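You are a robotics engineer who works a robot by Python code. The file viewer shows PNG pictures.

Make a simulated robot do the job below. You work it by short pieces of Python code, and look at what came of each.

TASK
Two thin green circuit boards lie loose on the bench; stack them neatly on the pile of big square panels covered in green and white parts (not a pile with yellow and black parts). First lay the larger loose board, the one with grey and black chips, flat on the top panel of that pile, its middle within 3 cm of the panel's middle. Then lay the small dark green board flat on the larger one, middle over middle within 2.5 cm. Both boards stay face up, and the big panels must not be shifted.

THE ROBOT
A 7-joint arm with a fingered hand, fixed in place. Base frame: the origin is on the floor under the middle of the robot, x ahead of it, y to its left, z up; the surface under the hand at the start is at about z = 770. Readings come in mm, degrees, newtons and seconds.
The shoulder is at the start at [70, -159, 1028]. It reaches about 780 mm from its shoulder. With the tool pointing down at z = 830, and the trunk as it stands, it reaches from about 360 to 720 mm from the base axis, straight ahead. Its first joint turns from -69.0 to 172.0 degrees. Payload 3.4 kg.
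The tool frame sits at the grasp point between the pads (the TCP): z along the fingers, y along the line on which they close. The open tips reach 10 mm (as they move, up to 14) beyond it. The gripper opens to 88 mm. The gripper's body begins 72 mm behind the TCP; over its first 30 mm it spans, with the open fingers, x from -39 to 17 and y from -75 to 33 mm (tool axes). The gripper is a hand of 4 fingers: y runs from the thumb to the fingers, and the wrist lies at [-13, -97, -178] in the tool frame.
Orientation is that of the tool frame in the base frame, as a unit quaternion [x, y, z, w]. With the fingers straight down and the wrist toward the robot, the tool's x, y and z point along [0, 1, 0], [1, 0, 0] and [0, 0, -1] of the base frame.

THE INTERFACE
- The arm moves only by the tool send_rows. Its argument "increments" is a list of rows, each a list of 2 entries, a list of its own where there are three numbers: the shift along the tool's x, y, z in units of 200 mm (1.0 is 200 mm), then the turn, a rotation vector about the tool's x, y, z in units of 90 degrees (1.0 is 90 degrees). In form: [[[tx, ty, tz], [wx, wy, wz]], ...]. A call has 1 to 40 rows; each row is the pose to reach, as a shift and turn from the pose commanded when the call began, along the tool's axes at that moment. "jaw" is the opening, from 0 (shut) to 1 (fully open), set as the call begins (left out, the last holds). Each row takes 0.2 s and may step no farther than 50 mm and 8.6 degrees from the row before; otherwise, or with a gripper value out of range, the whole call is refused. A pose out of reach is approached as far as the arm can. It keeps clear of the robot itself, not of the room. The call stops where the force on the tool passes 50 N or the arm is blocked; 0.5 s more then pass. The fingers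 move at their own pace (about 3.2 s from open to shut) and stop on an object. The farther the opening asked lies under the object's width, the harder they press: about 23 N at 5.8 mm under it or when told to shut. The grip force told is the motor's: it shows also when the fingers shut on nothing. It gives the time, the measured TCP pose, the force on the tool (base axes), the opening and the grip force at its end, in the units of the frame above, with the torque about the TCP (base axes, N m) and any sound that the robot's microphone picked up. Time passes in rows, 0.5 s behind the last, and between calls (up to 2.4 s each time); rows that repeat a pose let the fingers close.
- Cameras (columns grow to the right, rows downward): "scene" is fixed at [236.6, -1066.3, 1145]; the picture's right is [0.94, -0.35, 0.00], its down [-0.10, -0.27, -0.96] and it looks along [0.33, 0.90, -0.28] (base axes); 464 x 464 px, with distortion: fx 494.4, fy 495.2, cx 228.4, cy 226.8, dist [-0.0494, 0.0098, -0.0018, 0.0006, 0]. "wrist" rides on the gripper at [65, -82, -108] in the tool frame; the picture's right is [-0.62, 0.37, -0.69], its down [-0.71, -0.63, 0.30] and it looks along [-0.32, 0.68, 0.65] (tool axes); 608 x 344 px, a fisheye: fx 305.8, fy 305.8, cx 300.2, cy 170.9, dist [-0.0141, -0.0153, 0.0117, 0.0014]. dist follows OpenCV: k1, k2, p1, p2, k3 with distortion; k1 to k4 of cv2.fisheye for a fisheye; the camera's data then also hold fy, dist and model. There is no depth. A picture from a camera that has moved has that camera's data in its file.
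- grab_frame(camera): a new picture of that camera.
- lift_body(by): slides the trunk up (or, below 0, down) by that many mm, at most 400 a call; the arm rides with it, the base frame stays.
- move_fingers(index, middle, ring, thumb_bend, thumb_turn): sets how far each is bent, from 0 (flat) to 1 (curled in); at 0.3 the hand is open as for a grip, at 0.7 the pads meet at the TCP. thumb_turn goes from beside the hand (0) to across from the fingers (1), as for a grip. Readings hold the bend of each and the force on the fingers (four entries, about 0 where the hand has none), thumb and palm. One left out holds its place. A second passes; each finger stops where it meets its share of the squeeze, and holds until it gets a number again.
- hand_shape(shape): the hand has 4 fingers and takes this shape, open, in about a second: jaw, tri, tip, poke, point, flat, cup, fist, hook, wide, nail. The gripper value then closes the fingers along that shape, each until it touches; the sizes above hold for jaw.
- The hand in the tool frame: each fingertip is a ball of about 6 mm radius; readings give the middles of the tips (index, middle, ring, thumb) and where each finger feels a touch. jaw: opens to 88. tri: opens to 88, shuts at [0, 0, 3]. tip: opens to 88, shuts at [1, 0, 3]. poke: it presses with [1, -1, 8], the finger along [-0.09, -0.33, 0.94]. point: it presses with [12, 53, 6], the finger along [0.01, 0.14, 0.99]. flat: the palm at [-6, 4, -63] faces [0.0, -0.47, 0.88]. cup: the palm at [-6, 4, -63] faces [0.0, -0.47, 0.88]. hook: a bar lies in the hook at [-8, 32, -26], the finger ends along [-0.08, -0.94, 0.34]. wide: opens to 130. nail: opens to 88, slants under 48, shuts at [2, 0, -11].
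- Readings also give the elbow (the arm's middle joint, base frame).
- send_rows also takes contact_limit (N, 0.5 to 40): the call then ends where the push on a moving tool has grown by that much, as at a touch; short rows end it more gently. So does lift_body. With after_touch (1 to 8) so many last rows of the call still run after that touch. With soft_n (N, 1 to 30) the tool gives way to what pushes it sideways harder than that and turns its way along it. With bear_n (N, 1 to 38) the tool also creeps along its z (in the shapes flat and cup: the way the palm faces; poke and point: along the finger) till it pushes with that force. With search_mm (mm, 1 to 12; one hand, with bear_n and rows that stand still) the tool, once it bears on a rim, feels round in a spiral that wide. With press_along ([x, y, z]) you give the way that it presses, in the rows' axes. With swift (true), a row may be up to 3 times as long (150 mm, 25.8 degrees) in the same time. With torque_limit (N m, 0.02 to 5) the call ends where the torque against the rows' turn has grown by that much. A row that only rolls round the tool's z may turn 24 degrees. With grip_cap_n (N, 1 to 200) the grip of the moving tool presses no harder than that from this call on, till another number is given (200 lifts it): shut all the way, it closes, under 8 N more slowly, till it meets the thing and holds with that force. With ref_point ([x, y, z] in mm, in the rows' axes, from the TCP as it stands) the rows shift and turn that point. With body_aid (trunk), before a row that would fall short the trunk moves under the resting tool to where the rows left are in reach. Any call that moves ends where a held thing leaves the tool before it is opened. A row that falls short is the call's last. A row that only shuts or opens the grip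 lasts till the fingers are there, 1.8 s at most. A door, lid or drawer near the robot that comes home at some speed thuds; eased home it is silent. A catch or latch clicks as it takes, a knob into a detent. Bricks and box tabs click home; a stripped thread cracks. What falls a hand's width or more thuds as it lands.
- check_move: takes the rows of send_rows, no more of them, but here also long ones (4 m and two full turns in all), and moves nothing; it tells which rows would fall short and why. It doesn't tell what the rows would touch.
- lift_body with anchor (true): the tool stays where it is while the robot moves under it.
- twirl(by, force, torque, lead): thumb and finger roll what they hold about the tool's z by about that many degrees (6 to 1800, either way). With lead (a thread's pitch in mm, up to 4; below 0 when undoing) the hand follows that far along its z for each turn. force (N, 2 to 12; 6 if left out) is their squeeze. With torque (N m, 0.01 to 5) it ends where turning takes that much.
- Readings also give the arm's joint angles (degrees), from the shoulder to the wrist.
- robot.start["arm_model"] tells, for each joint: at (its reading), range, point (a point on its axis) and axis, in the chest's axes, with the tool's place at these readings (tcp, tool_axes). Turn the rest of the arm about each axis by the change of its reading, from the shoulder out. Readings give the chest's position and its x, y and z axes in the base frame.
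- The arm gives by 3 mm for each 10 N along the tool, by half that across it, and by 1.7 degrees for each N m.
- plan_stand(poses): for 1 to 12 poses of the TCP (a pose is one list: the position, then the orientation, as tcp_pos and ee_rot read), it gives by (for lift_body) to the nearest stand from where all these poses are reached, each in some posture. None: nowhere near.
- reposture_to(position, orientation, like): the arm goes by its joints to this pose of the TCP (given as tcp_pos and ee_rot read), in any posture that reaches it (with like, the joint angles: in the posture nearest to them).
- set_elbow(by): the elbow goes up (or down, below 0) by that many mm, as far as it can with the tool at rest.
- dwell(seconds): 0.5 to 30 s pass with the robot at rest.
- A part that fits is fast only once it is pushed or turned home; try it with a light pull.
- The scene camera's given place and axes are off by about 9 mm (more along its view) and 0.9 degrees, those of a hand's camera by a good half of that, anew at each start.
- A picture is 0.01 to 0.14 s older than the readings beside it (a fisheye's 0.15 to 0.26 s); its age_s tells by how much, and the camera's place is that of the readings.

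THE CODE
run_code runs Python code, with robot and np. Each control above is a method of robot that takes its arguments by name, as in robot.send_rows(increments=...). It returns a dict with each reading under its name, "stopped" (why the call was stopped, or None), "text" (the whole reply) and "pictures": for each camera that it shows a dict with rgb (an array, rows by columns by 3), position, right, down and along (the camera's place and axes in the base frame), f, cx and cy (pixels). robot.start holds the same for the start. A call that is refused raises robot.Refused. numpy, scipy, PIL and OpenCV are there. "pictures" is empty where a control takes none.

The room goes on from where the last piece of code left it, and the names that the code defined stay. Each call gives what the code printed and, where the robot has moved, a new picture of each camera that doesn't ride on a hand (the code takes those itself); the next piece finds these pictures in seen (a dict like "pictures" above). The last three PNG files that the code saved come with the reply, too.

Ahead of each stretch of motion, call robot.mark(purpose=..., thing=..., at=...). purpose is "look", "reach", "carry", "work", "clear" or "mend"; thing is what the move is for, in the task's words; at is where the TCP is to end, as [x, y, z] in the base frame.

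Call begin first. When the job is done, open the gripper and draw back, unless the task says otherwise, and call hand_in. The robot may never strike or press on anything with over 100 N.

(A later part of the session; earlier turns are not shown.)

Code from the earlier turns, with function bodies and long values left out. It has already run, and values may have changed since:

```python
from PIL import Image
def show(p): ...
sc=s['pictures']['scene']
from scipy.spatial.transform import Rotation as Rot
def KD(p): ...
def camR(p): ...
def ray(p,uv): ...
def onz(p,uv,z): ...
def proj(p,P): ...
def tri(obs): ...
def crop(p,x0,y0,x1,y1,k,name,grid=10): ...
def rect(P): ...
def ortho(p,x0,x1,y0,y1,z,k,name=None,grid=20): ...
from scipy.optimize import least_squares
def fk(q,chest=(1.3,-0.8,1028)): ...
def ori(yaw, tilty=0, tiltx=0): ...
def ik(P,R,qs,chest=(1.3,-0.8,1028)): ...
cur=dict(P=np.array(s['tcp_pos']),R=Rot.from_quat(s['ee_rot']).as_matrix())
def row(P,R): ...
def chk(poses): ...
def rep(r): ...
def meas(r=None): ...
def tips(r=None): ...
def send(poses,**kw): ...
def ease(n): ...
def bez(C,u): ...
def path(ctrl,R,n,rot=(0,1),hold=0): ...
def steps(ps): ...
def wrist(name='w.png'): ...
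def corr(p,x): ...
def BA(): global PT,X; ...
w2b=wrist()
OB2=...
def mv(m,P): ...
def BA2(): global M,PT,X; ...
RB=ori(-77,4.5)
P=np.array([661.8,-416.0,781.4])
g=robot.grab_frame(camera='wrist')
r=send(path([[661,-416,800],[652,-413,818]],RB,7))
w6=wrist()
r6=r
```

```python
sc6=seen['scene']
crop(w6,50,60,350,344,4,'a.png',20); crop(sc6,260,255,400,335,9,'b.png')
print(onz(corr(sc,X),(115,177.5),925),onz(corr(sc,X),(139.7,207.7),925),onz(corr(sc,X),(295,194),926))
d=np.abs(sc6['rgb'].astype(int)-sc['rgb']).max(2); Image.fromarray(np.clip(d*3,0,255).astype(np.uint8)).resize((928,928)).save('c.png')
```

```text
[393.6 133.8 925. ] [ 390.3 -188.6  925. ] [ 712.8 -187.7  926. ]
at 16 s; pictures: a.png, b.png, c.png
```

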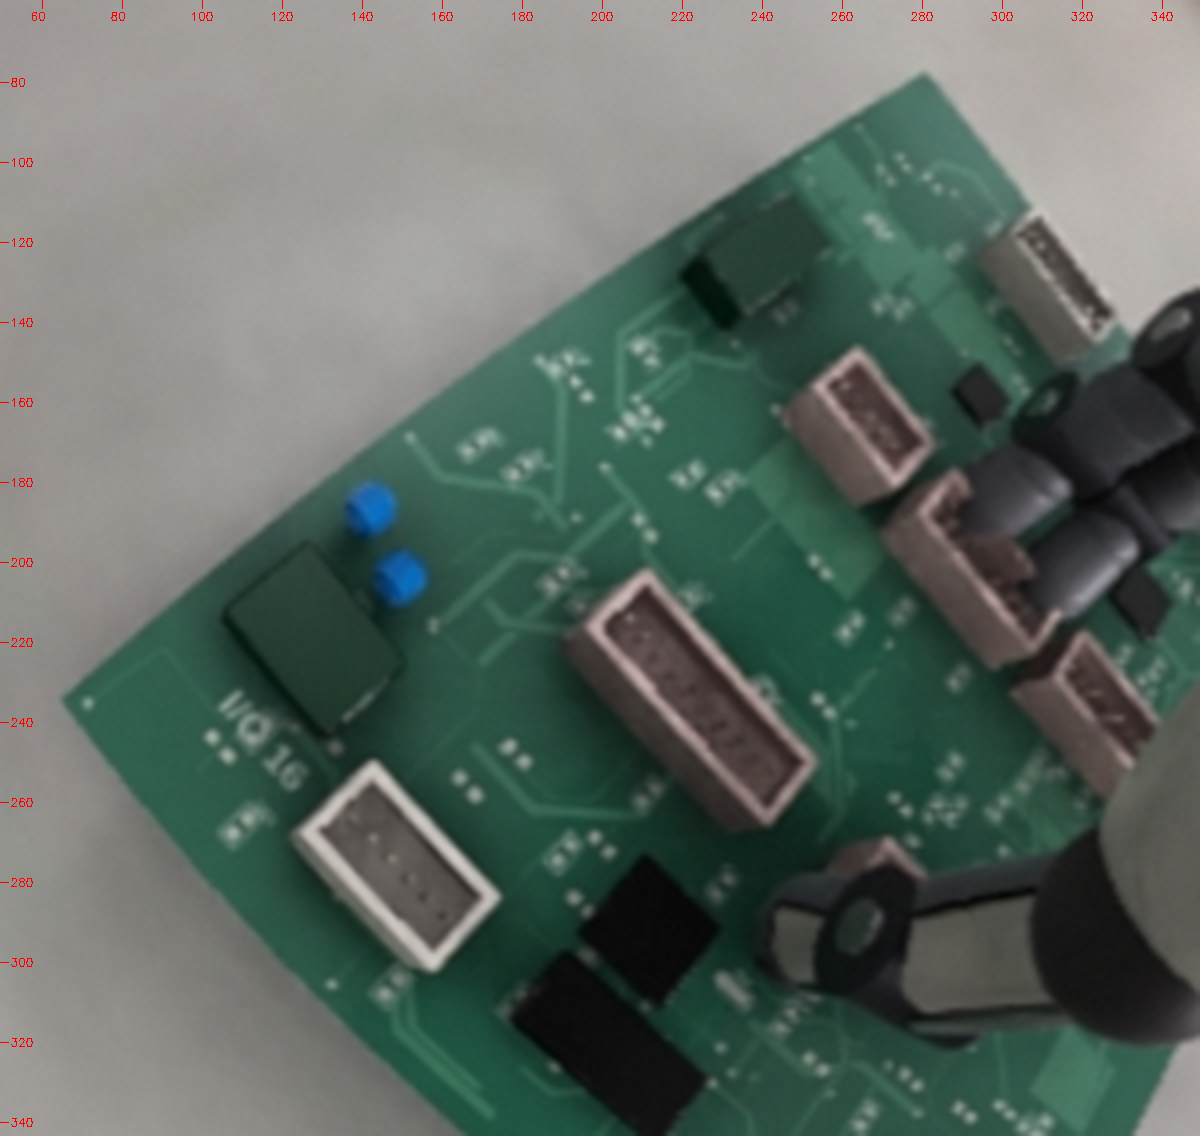

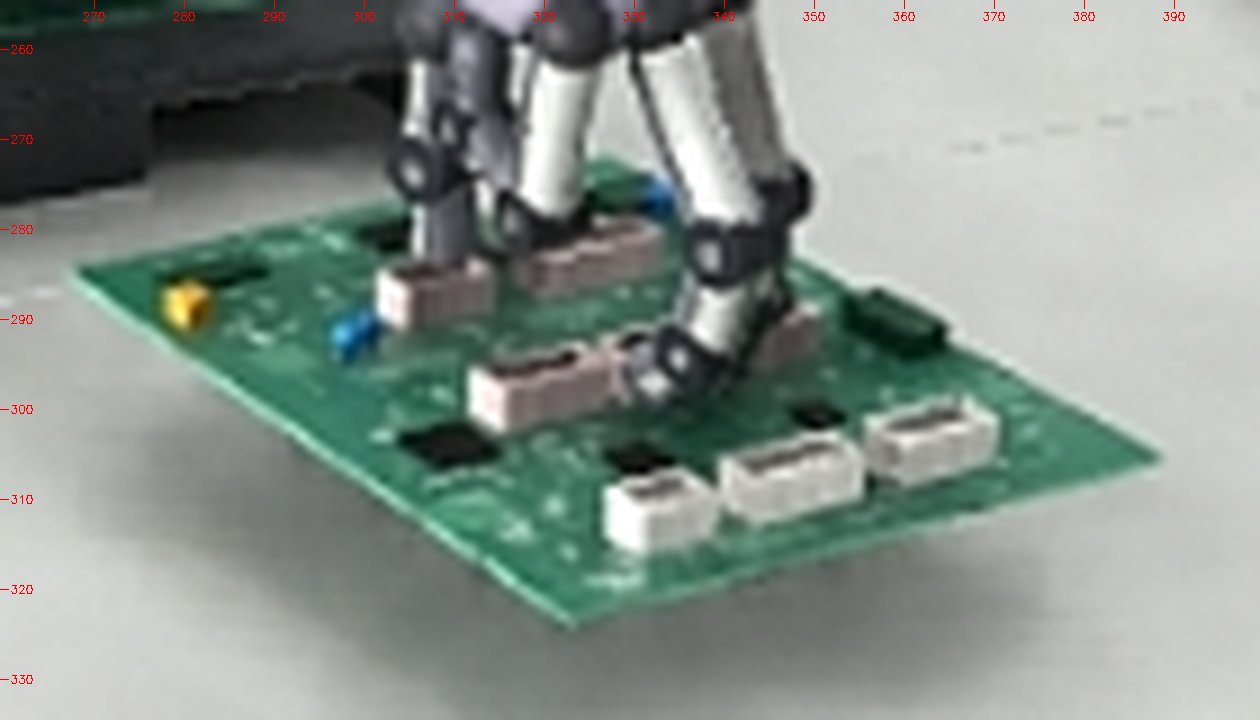

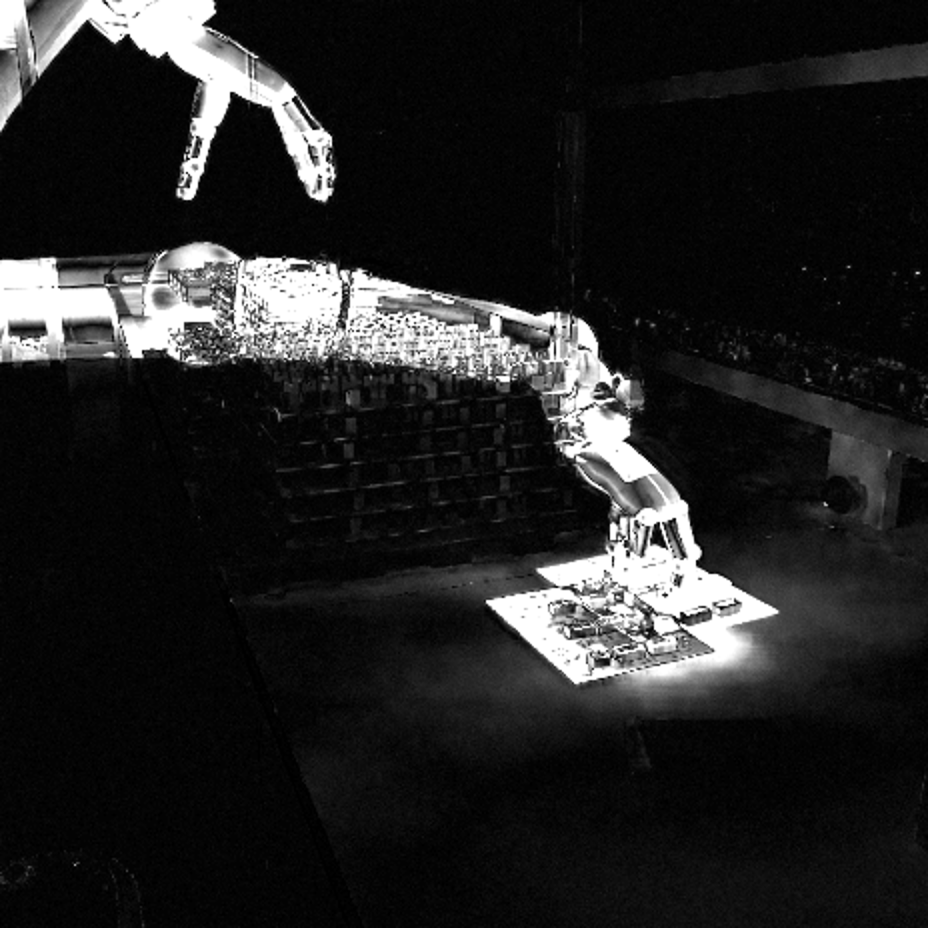

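```python
Bc=np.mean([PT[k] for k in('B1','B2','B3','B4')],0); ex=(PT['B2']-PT['B1']+PT['B3']-PT['B4']); ey=(PT['B1']-PT['B4']+PT['B2']-PT['B3'])
an=(np.arctan2(ex[1],ex[0])+np.arctan2(ey[1],ey[0])-np.pi/2)/2; Rb0=Rot.from_euler('z',an).as_matrix()
MOD={k:Rb0.T@(PT[k]-Bc) for k in OB2}
def pose_fit(obs,P0,R0,MOD=MOD):
    def f(v):
        R=Rot.from_rotvec(v[3:]).as_matrix()@R0
        return np.concatenate([proj(corr(p,X),R@MOD[k]+v[:3])[0]-uv for p,k,uv in obs])
    o=least_squares(f,np.r_[P0,0,0,0],loss='soft_l1'); R=Rot.from_rotvec(o.x[3:]).as_matrix()@R0
    print('pose',o.x[:3],Rot.from_matrix(R).as_euler('zyx',degrees=True),'rms',np.sqrt(np.mean(o.fun**2))); return o.x[:3],R
ow=[(w6,'B2',(65,234.3)),(w6,'B3',(281,77)),(w6,'c1',(294.5,158)),(w6,'c2',(335,209)),(w6,'c4',(212,292)),(w6,'k3',(211.3,201.5)),(w6,'k4',(254.3,250)),(w6,'k5',(143,249)),(w6,'k6',(175.3,284)),(w6,'h',(71.3,235.2)),(w6,'k1',(271.7,268.5))]
os_=[(sc6,'B1',(267.3,284.3)),(sc6,'B2',(327,271.6)),(sc6,'B3',(389,305.2)),(sc6,'B4',(323,324.2))]
pose_fit(ow,[655,-415,806],Rb0);pose_fit(os_,[655,-415,806],Rb0)
Pb,Rb=pose_fit(ow+os_,[655,-415,806],Rb0)
Pt,Rt=meas(r6); Rtb=Rt.T@Rb; Ptb=Rt.T@(Pb-Pt); print(Ptb)
PC=np.array([552.,-27.5,952])
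for byaw in (0,90):
    Rg=Rot.from_euler('z',byaw,degrees=True).as_matrix()@Rtb.T; Pg=PC-Rg@Ptb
    print(byaw,Pg,ik(Pg,Rg,np.array(r6['joint angles'])),ik(Pg+[0,0,70],Rg,np.array(r6['joint angles'])))
print({k:v for k,v in MOD.items()})
```

```text
pose [ 652.3 -414.5  805.8] [ 5.4 -0.5  0.5] rms 0.22570098556659948
pose [ 654.3 -413.4  803.9] [ 5.7 -0.6  0.9] rms 0.20138818535920114
pose [ 652.4 -414.6  805.5] [ 5.4 -0.7  0.6] rms 0.37175711266856215
[ 0.3  1.7 11.6]
0 [550.7 -25.9 963.6] (array([119.5,   4.5,  65. ,  66.8,  97.1, 107.8, -45.8]), np.float64(0.0024146992684478236)) (array([124.5,   1.8,  67.1,  57.7,  98. , 113.7, -54.4]), np.float64(0.002069162827704368))
90 [550.4 -28.8 963.6] (array([ 119. ,   37. ,   73.9,  100. ,   83.2,   63.8, -119.5]), np.float64(0.0017570508542897572)) (array([ 123.1,   34.9,   79.5,   92.9,   90.5,   71. , -126.3]), np.float64(0.001574450093553788))
{'B1': array([-65.1,  80.9,  -0.3]), 'B2': array([65.4, 81.4,  0.2]), 'B3': array([ 65.7, -81.1,   0.3]), 'B4': array([-66.1, -81.2,  -0.1]), 'c1': array([ 20.3, -39.8,   1.6]), 'c2': array([-20.2, -40.2,   1.4]), 'c3': array([-46.5, -19.7,   1.3]), 'c4': array([ 8.2, 51.4,  2.1]), 'k1': array([-4. , 26.2,  9.7]), 'k2': array([-24. ,  26.6,  10.3]), 'k3': array([36.1, 25.5,  8.5]), 'k4': array([ 8.3, 26.8, 10.6]), 'k5': array([41.6, 62.7, 10. ]), 'k6': array([24. , 62.7, 10.3]), 'k7': array([ 18. , -19.1,   9. ]), 'k8': array([ -6.3, -18.4,   9.6]), 'h': array([63.5, 79.5,  1.1])}
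at 16 s; pictures: none, as the robot has not moved
```

```python
Rg=Rtb.T.copy(); Pg=PC-Rg@Ptb
robot.mark(purpose='carry',thing='the larger loose board',at=[float(v) for v in Pg.round()])
ps=path([[630,-410,1000],[585,-360,1080],[551,-70,1030],Pg+[0,0,22]],Rg,24); print(steps(ps))
mn=1e9
for P_,R_ in ps:
    cs=np.array([R_@(Rtb@MOD[k]+Ptb)+P_ for k in('B1','B2','B3','B4')])
    if cs[:,1].max()>-235: print(P_,round(cs[:,2].min()-951),end=' | ')
t=chk(ps); print(t)
if t.startswith('every'):
    r=send(ps); w7=wrist(); r7=r
```

```text
(np.float64(38.94740976761146), np.float64(0.35168391918581193))
[ 598.4 -315.3 1015.5] 52 | [ 589.8 -282.4 1025.2] 62 | [ 581.6 -246.  1030.4] 67 | [ 574.1 -207.8 1031.5] 68 | [ 567.6 -169.9 1029.1] 66 | [ 562.2 -134.5 1024.3] 61 | [ 558.  -103.3 1017.8] 55 | [ 554.9  -77.6 1010.7] 48 | [ 552.9  -57.8 1003.7] 41 | [551.7 -43.8 997.5] 35 | [551.  -34.7 992.4] 29 | [550.8 -29.3 988.6] 26 | [550.7 -26.7 986.3] 23 | [550.7 -25.9 985.6] 23 | every row is in reach
fingertips at the last pose, as now bent (base frame): [[561.0, -52.0, 981.0], [546.0, -52.0, 980.0], [525.0, -24.0, 1036.0], [545.0, 9.0, 980.0]]
{'stopped': None, 'time': 21.6, 'tcp_pos': [550.1, -24.6, 983.9], 'ee_rot': [0.997, 0.07, 0.032, 0.0], 'contact_force': [-0.1, 0.5, -1.2], 'ft_torque': [0.01, -0.01, 0.01], 'gripper_width': 47.8, 'grasp_force': 16.4, 'shape': 'tri', 'bend': [0.5, 0.52, 1.0, 0.46, 1.0], 'finger forces': [6.2, 8.3, 0.0, 0.0, 14.4, 0.0], 'fingertips': [[6.8, 28.4, 3.0], [-8.2, 26.5, 2.8], [-21.0, -3.7, -55.2], [-1.8, -35.0, 2.1]], 'touch': [[6.8, 23.4, 2.9], [-7.6, 22.3, 3.1], None, [-2.1, -30.9, 3.9]], 'joint angles': [127.8, 0.0, 54.0, 64.7, 108.9, 102.7, -49.9], 'elbow': [300.2, -135.5, 1184.3], "joints allow a turn about the tool's z of": [30.0, -120.0],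 'chest position': [1.4, -0.9, 1027.6]}
at 22 s; pictures: scene, w.png
```

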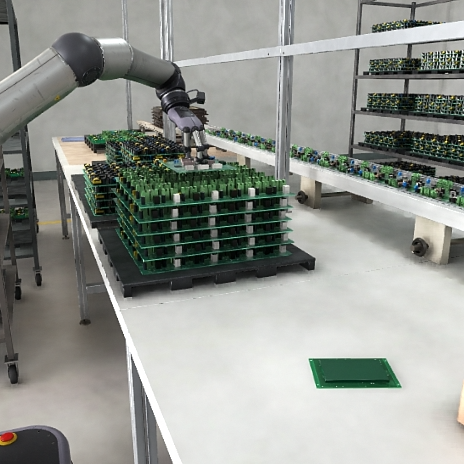

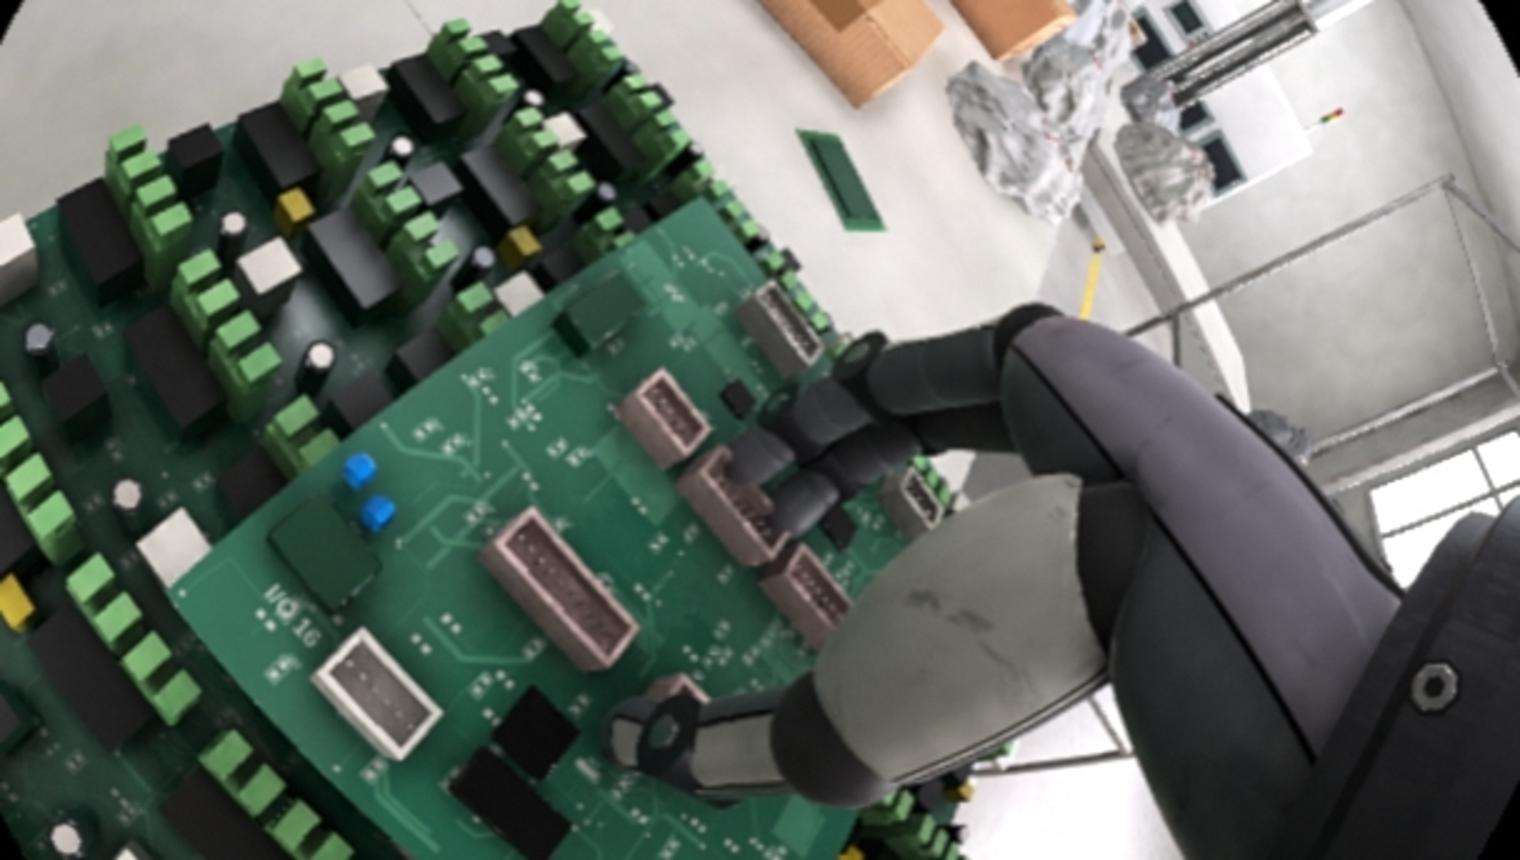

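```python
sc7=seen['scene']
ortho(corr(w7,X),380,740,-210,150,950,3,'a.png',20); crop(sc7,105,125,305,225,7,'b.png')
print(proj(corr(sc7,X),[[552,-27,972]]))
```

```text
[[196.8 164.4]]
at 22 s; pictures: a.png, b.png
```

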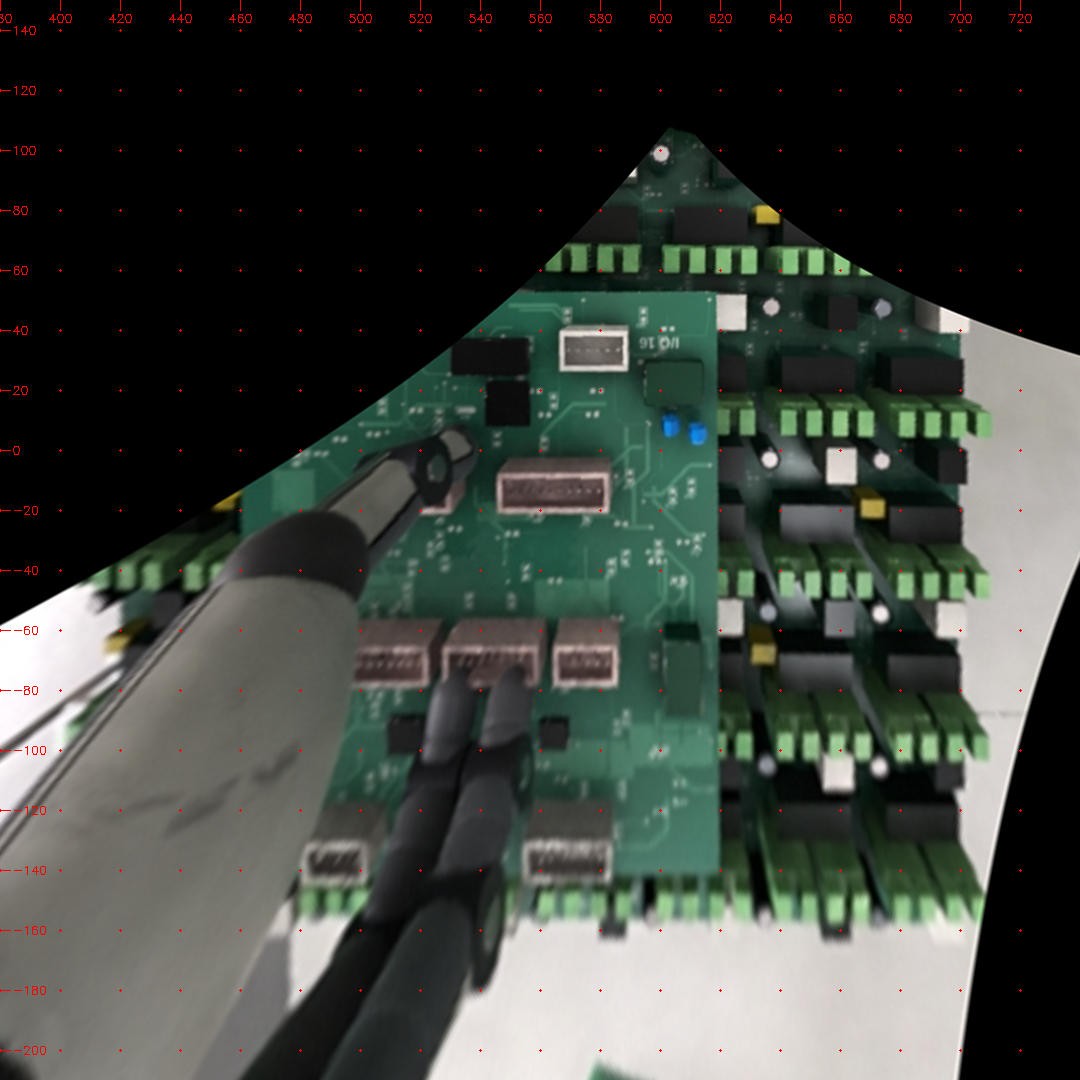

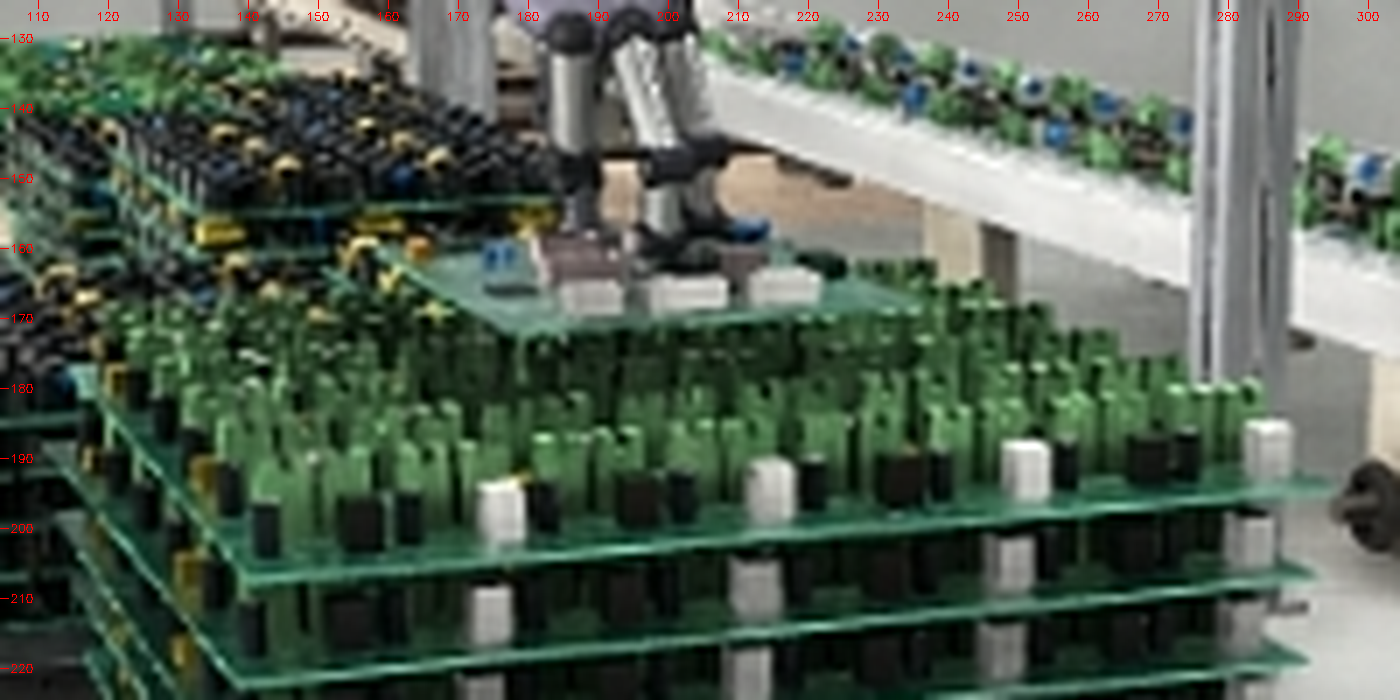

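```python
ps=[(np.array([551.3,-26.5,z]),Rg) for z in (981,976,972,969,967,965.5,964,962.5,961,959.5,958,956.5)]
r=send(ps,contact_limit=2.0); print(tips()); w8=wrist(); r8=r
crop(robot.grab_frame(camera='scene')['pictures']['scene'],105,125,305,225,7,'b.png')
```

```text
{'stopped': "stopped in row 10: the force on the tool changed by as much as was asked; the commanded pose now lies on the row's line, as far along as the tool got", 'time': 24.0, 'tcp_pos': [550.8, -26.5, 963.2], 'ee_rot': [0.997, 0.07, 0.032, 0.002], 'contact_force': [0.3, 0.3, -0.1], 'ft_torque': [-0.07, 0.03, 0.03], 'gripper_width': 48.6, 'grasp_force': 15.6, 'shape': 'tri', 'bend': [0.5, 0.52, 1.0, 0.45, 1.0], 'finger forces': [6.0, 9.8, 0.0, 0.1, 14.4, 0.1], 'fingertips': [[6.8, 28.4, 3.0], [-6.4, 26.0, 3.9], [-21.0, -3.7, -55.2], [-0.8, -34.9, 2.9]], 'touch': [[9.0, 24.6, 3.4], [-8.1, 22.9, 4.7], None, [-1.0, -30.7, 3.4]], 'joint angles': [126.2, 0.3, 53.3, 66.6, 108.2, 100.8, -47.9], 'elbow': [306.0, -137.8, 1179.0], "joints allow a turn about the tool's z of": [30.0, -120.0], 'chest position': [1.3, -0.9, 1027.6], 'stopped in row 10': "the force on the tool changed by as much as was asked; the commanded pose now lies on the row's line, as far along as the tool got"}
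[[ 561.7  -53.7  960.9]
 [ 548.4  -53.1  959.1]
 [ 526.   -25.8 1016.9]
 [ 545.3    7.9  960. ]]
at 24 s; pictures: scene, w.png, b.png
```

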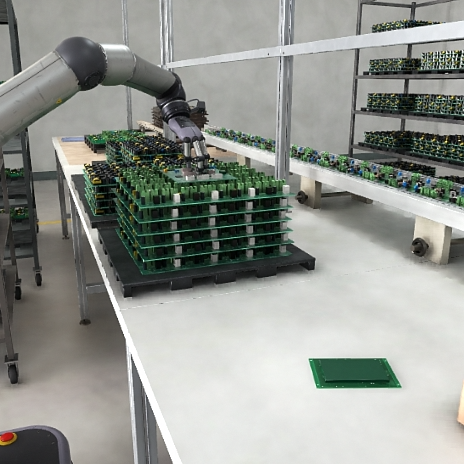

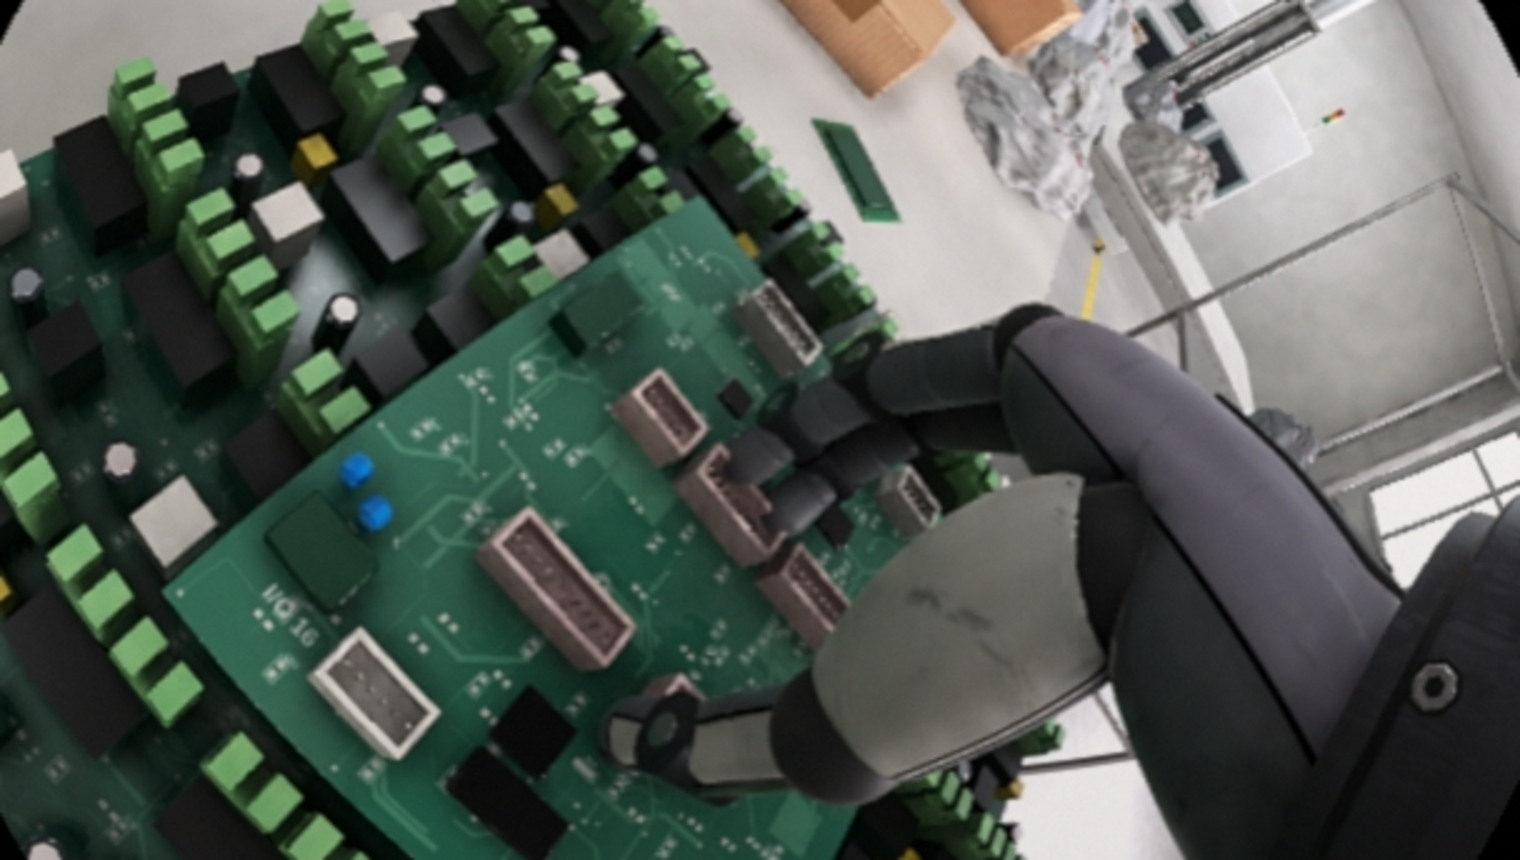

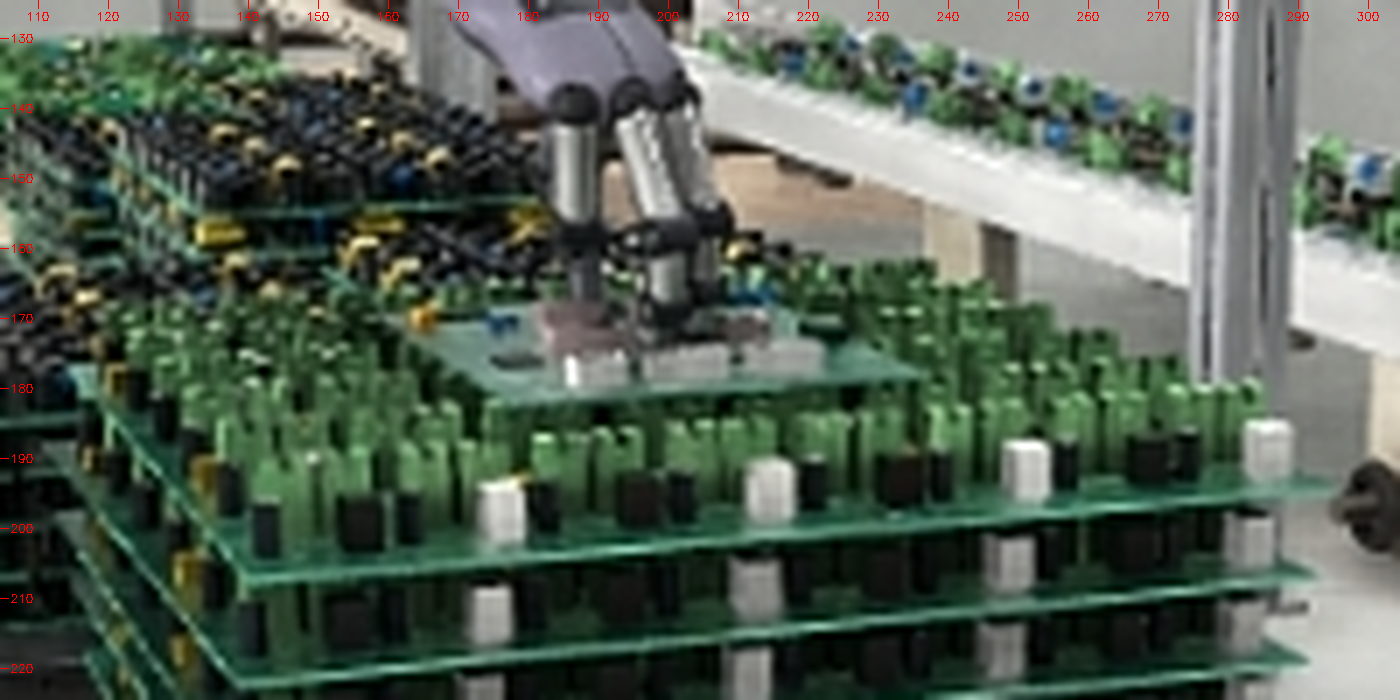

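```python
robot.mark(purpose='clear',thing='the larger loose board',at=[548,-60,1030])
cur['R']=Rg; cur['P']=np.array([551.3,-26.5,963.2]); P=cur['P'].copy()
ps=[(P,Rg),(P,Rg),(P+[0,0,.5],Rg),(P+[0,0,1],Rg),(P+[0,0,1.5],Rg)]
r=send(ps,jaw=0.78)
if r['gripper_width']>62:
    r=send(path([[551,-27,1010],[548,-60,1030]],Rg,7)); w9=wrist(); r9=r
    crop(robot.grab_frame(camera='scene')['pictures']['scene'],105,125,305,225,7,'b.png')
    ortho(corr(w9,X),380,740,-210,150,952,3,'a.png',20)
```

```text
{'stopped': None, 'time': 26.3, 'tcp_pos': [550.9, -27.0, 964.5], 'ee_rot': [0.997, 0.065, 0.031, 0.001], 'contact_force': [0.3, 0.6, 0.1], 'ft_torque': [0.0, -0.03, -0.03], 'gripper_width': 70.7, 'grasp_force': 0.1, 'shape': 'tri', 'bend': [0.39, 0.38, 0.95, 0.38, 0.98], 'finger forces': [0.1, 0.0, 0.0, 0.1, 0.1, 0.1], 'fingertips': [[6.7, 39.8, 4.0], [-6.7, 41.2, 3.5], [-21.2, -6.2, -47.0], [0.0, -41.8, 3.3]], 'joint angles': [126.2, 0.2, 53.4, 66.2, 108.4, 101.2, -47.8], 'elbow': [306.0, -137.8, 1179.0], "joints allow a turn about the tool's z of": [30.0, -120.0], 'chest position': [1.3, -0.9, 1027.6]}
{'stopped': None, 'time': 28.2, 'tcp_pos': [546.4, -59.2, 1028.7], 'ee_rot': [0.997, 0.065, 0.031, 0.001], 'contact_force': [0.2, -0.3, 0.1], 'ft_torque': [0.03, -0.01, -0.01], 'gripper_width': 70.7, 'grasp_force': 0.1, 'shape': 'tri', 'bend': [0.39, 0.38, 0.95, 0.38, 0.98], 'finger forces': [0.1, 0.1, 0.1, 0.1, 0.0, 0.0], 'fingertips': [[6.7, 39.8, 4.0], [-6.7, 41.2, 3.5], [-21.2, -6.2, -47.0], [0.0, -41.8, 3.3]], 'joint angles': [134.1, 3.2, 50.8, 65.2, 111.7, 103.7, -55.8], 'elbow': [284.4, -151.0, 1211.2], "joints allow a turn about the tool's z of": [30.0, -120.0], 'chest position': [1.2, -1.0, 1027.7]}
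at 28 s; pictures: scene, w.png, b.png, a.png
```

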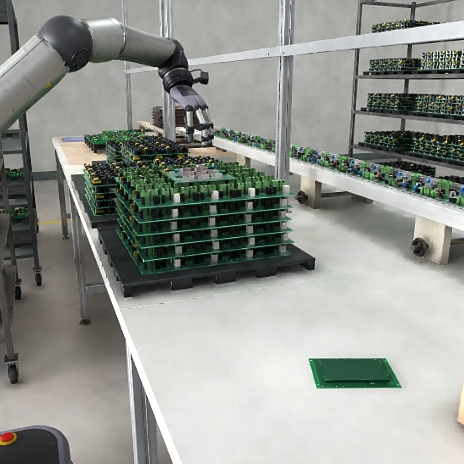

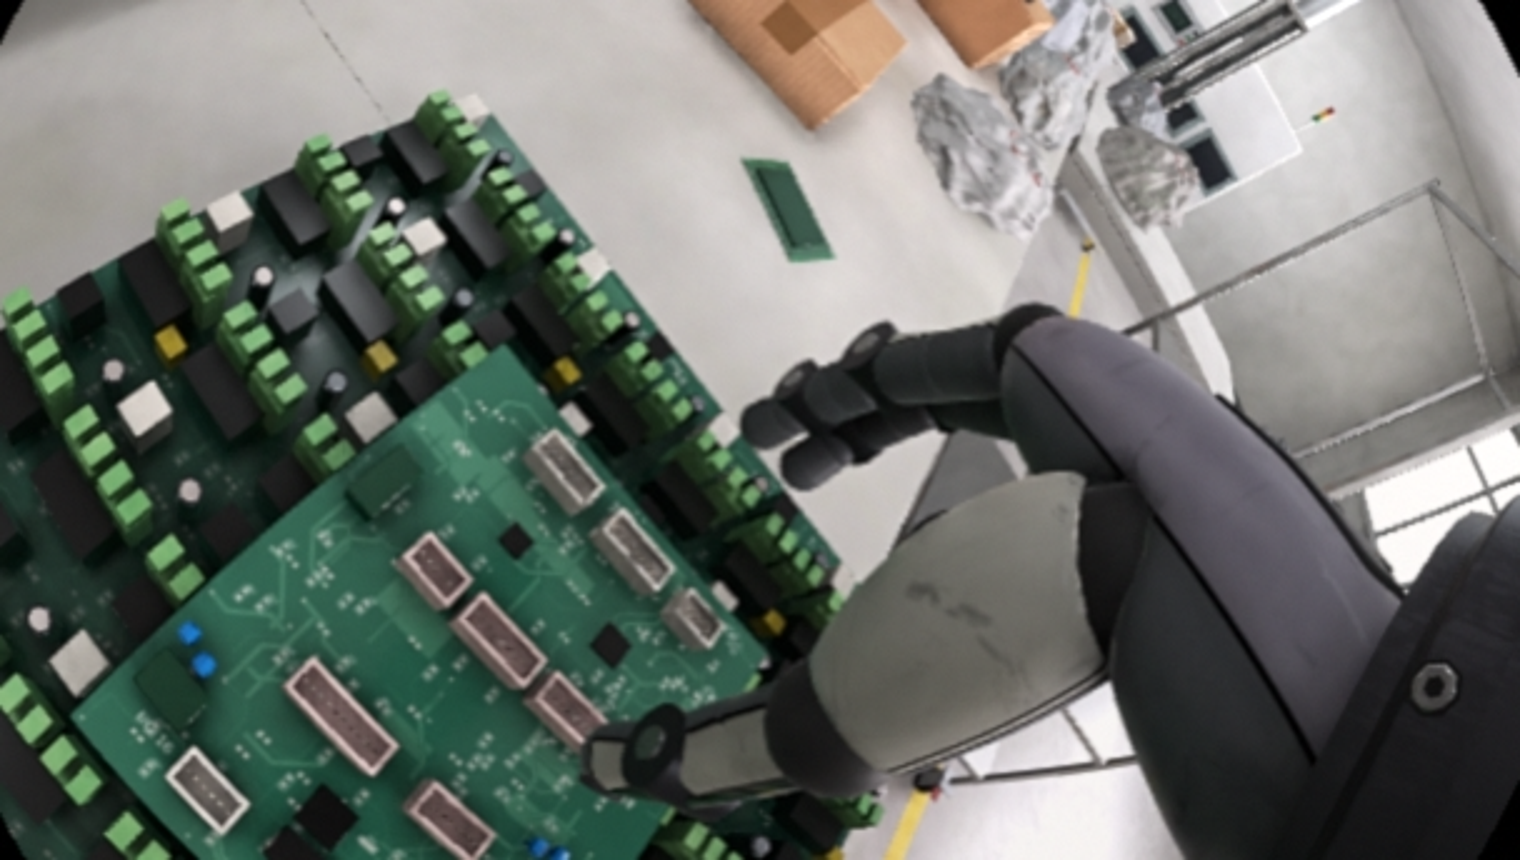

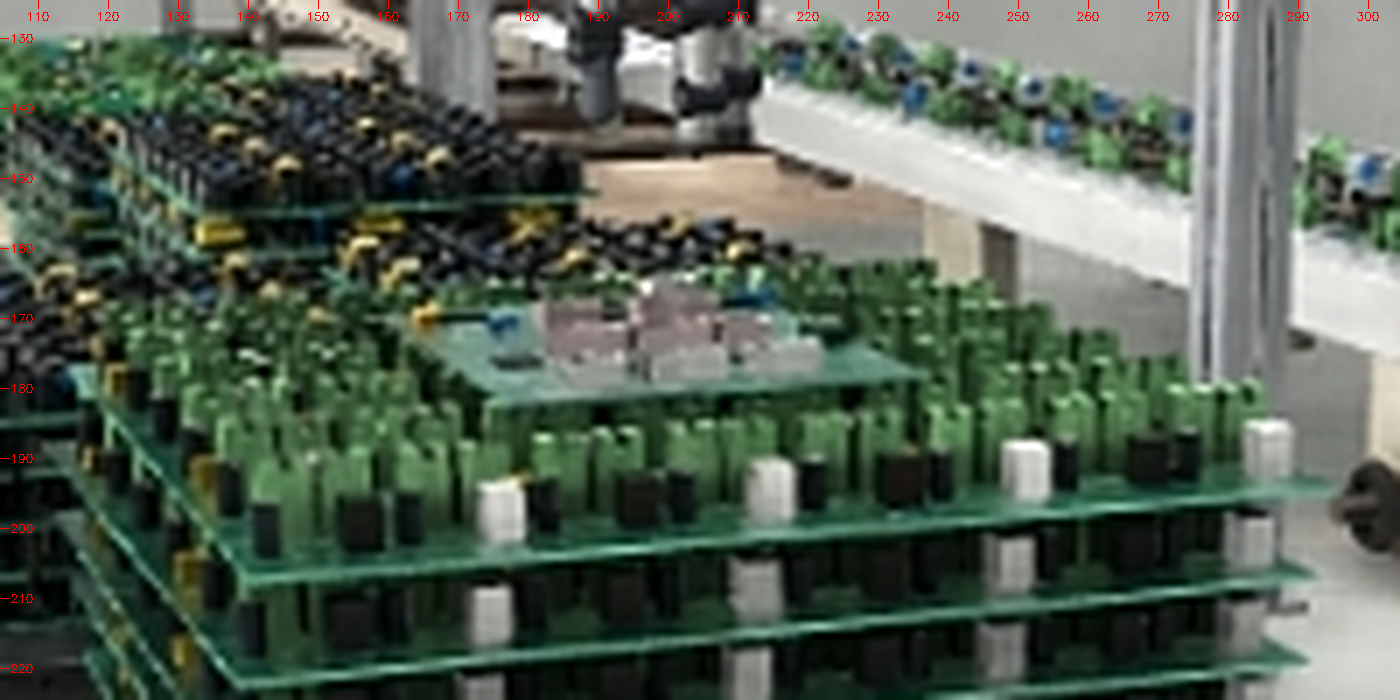

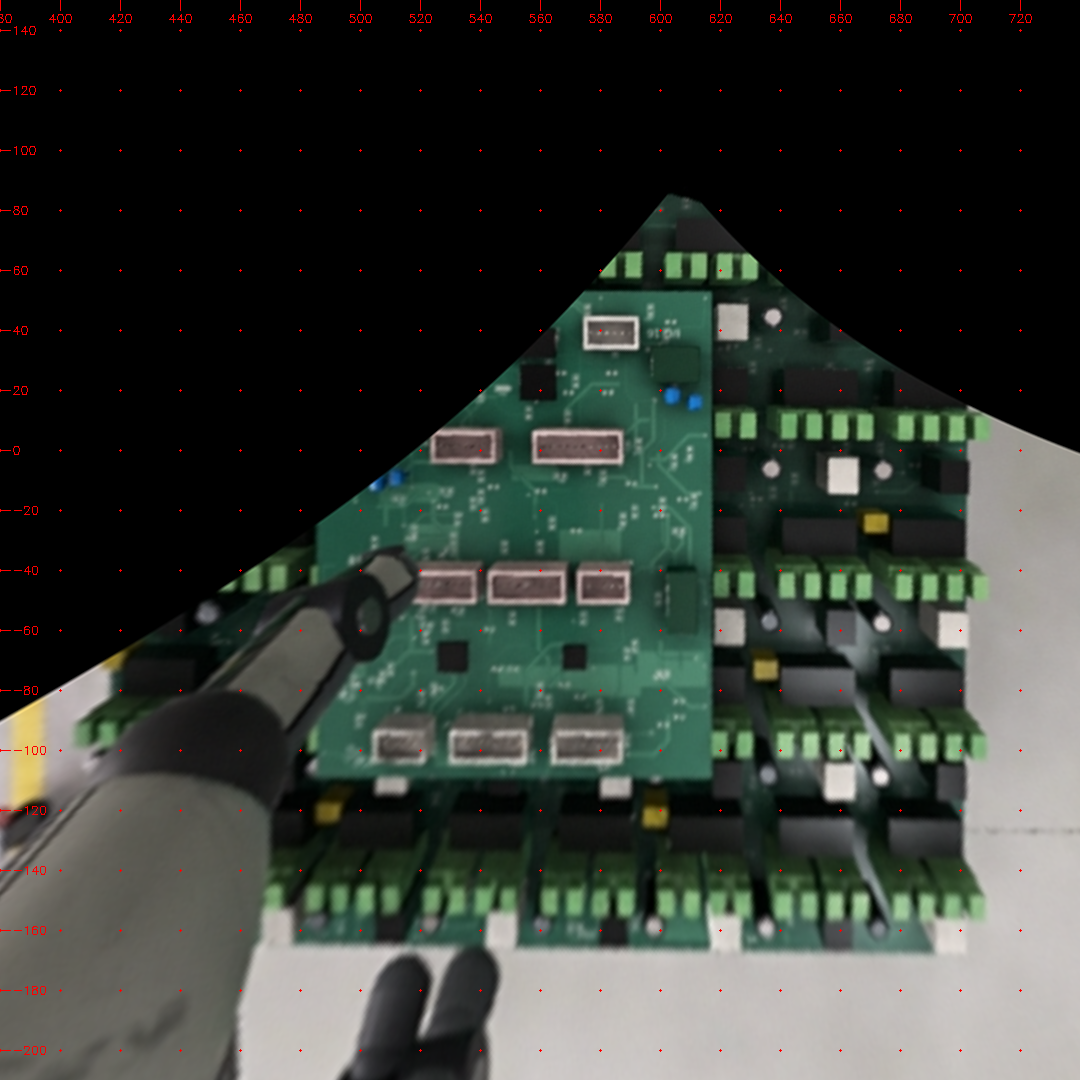

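```python
fr=[robot.grab_frame(camera='scene')['pictures']['scene'] for i in range(6)]
sc9=dict(fr[0]); sc9['rgb']=np.clip(255*(np.mean([f['rgb'] for f in fr],0)/255)**0.7,0,255).astype(np.uint8)
crop(sc9,300,350,410,395,12,'a.png',5)
def gam(p,g=0.7):
    q=dict(p); q['rgb']=(255*(p['rgb']/255.)**g).astype(np.uint8); return q
crop(gam(w2b),315,38,400,138,11,'b.png',5); crop(gam(w9),288,56,342,112,18,'c.png',5)
```

```text
at 28 s; pictures: a.png, b.png, c.png
```

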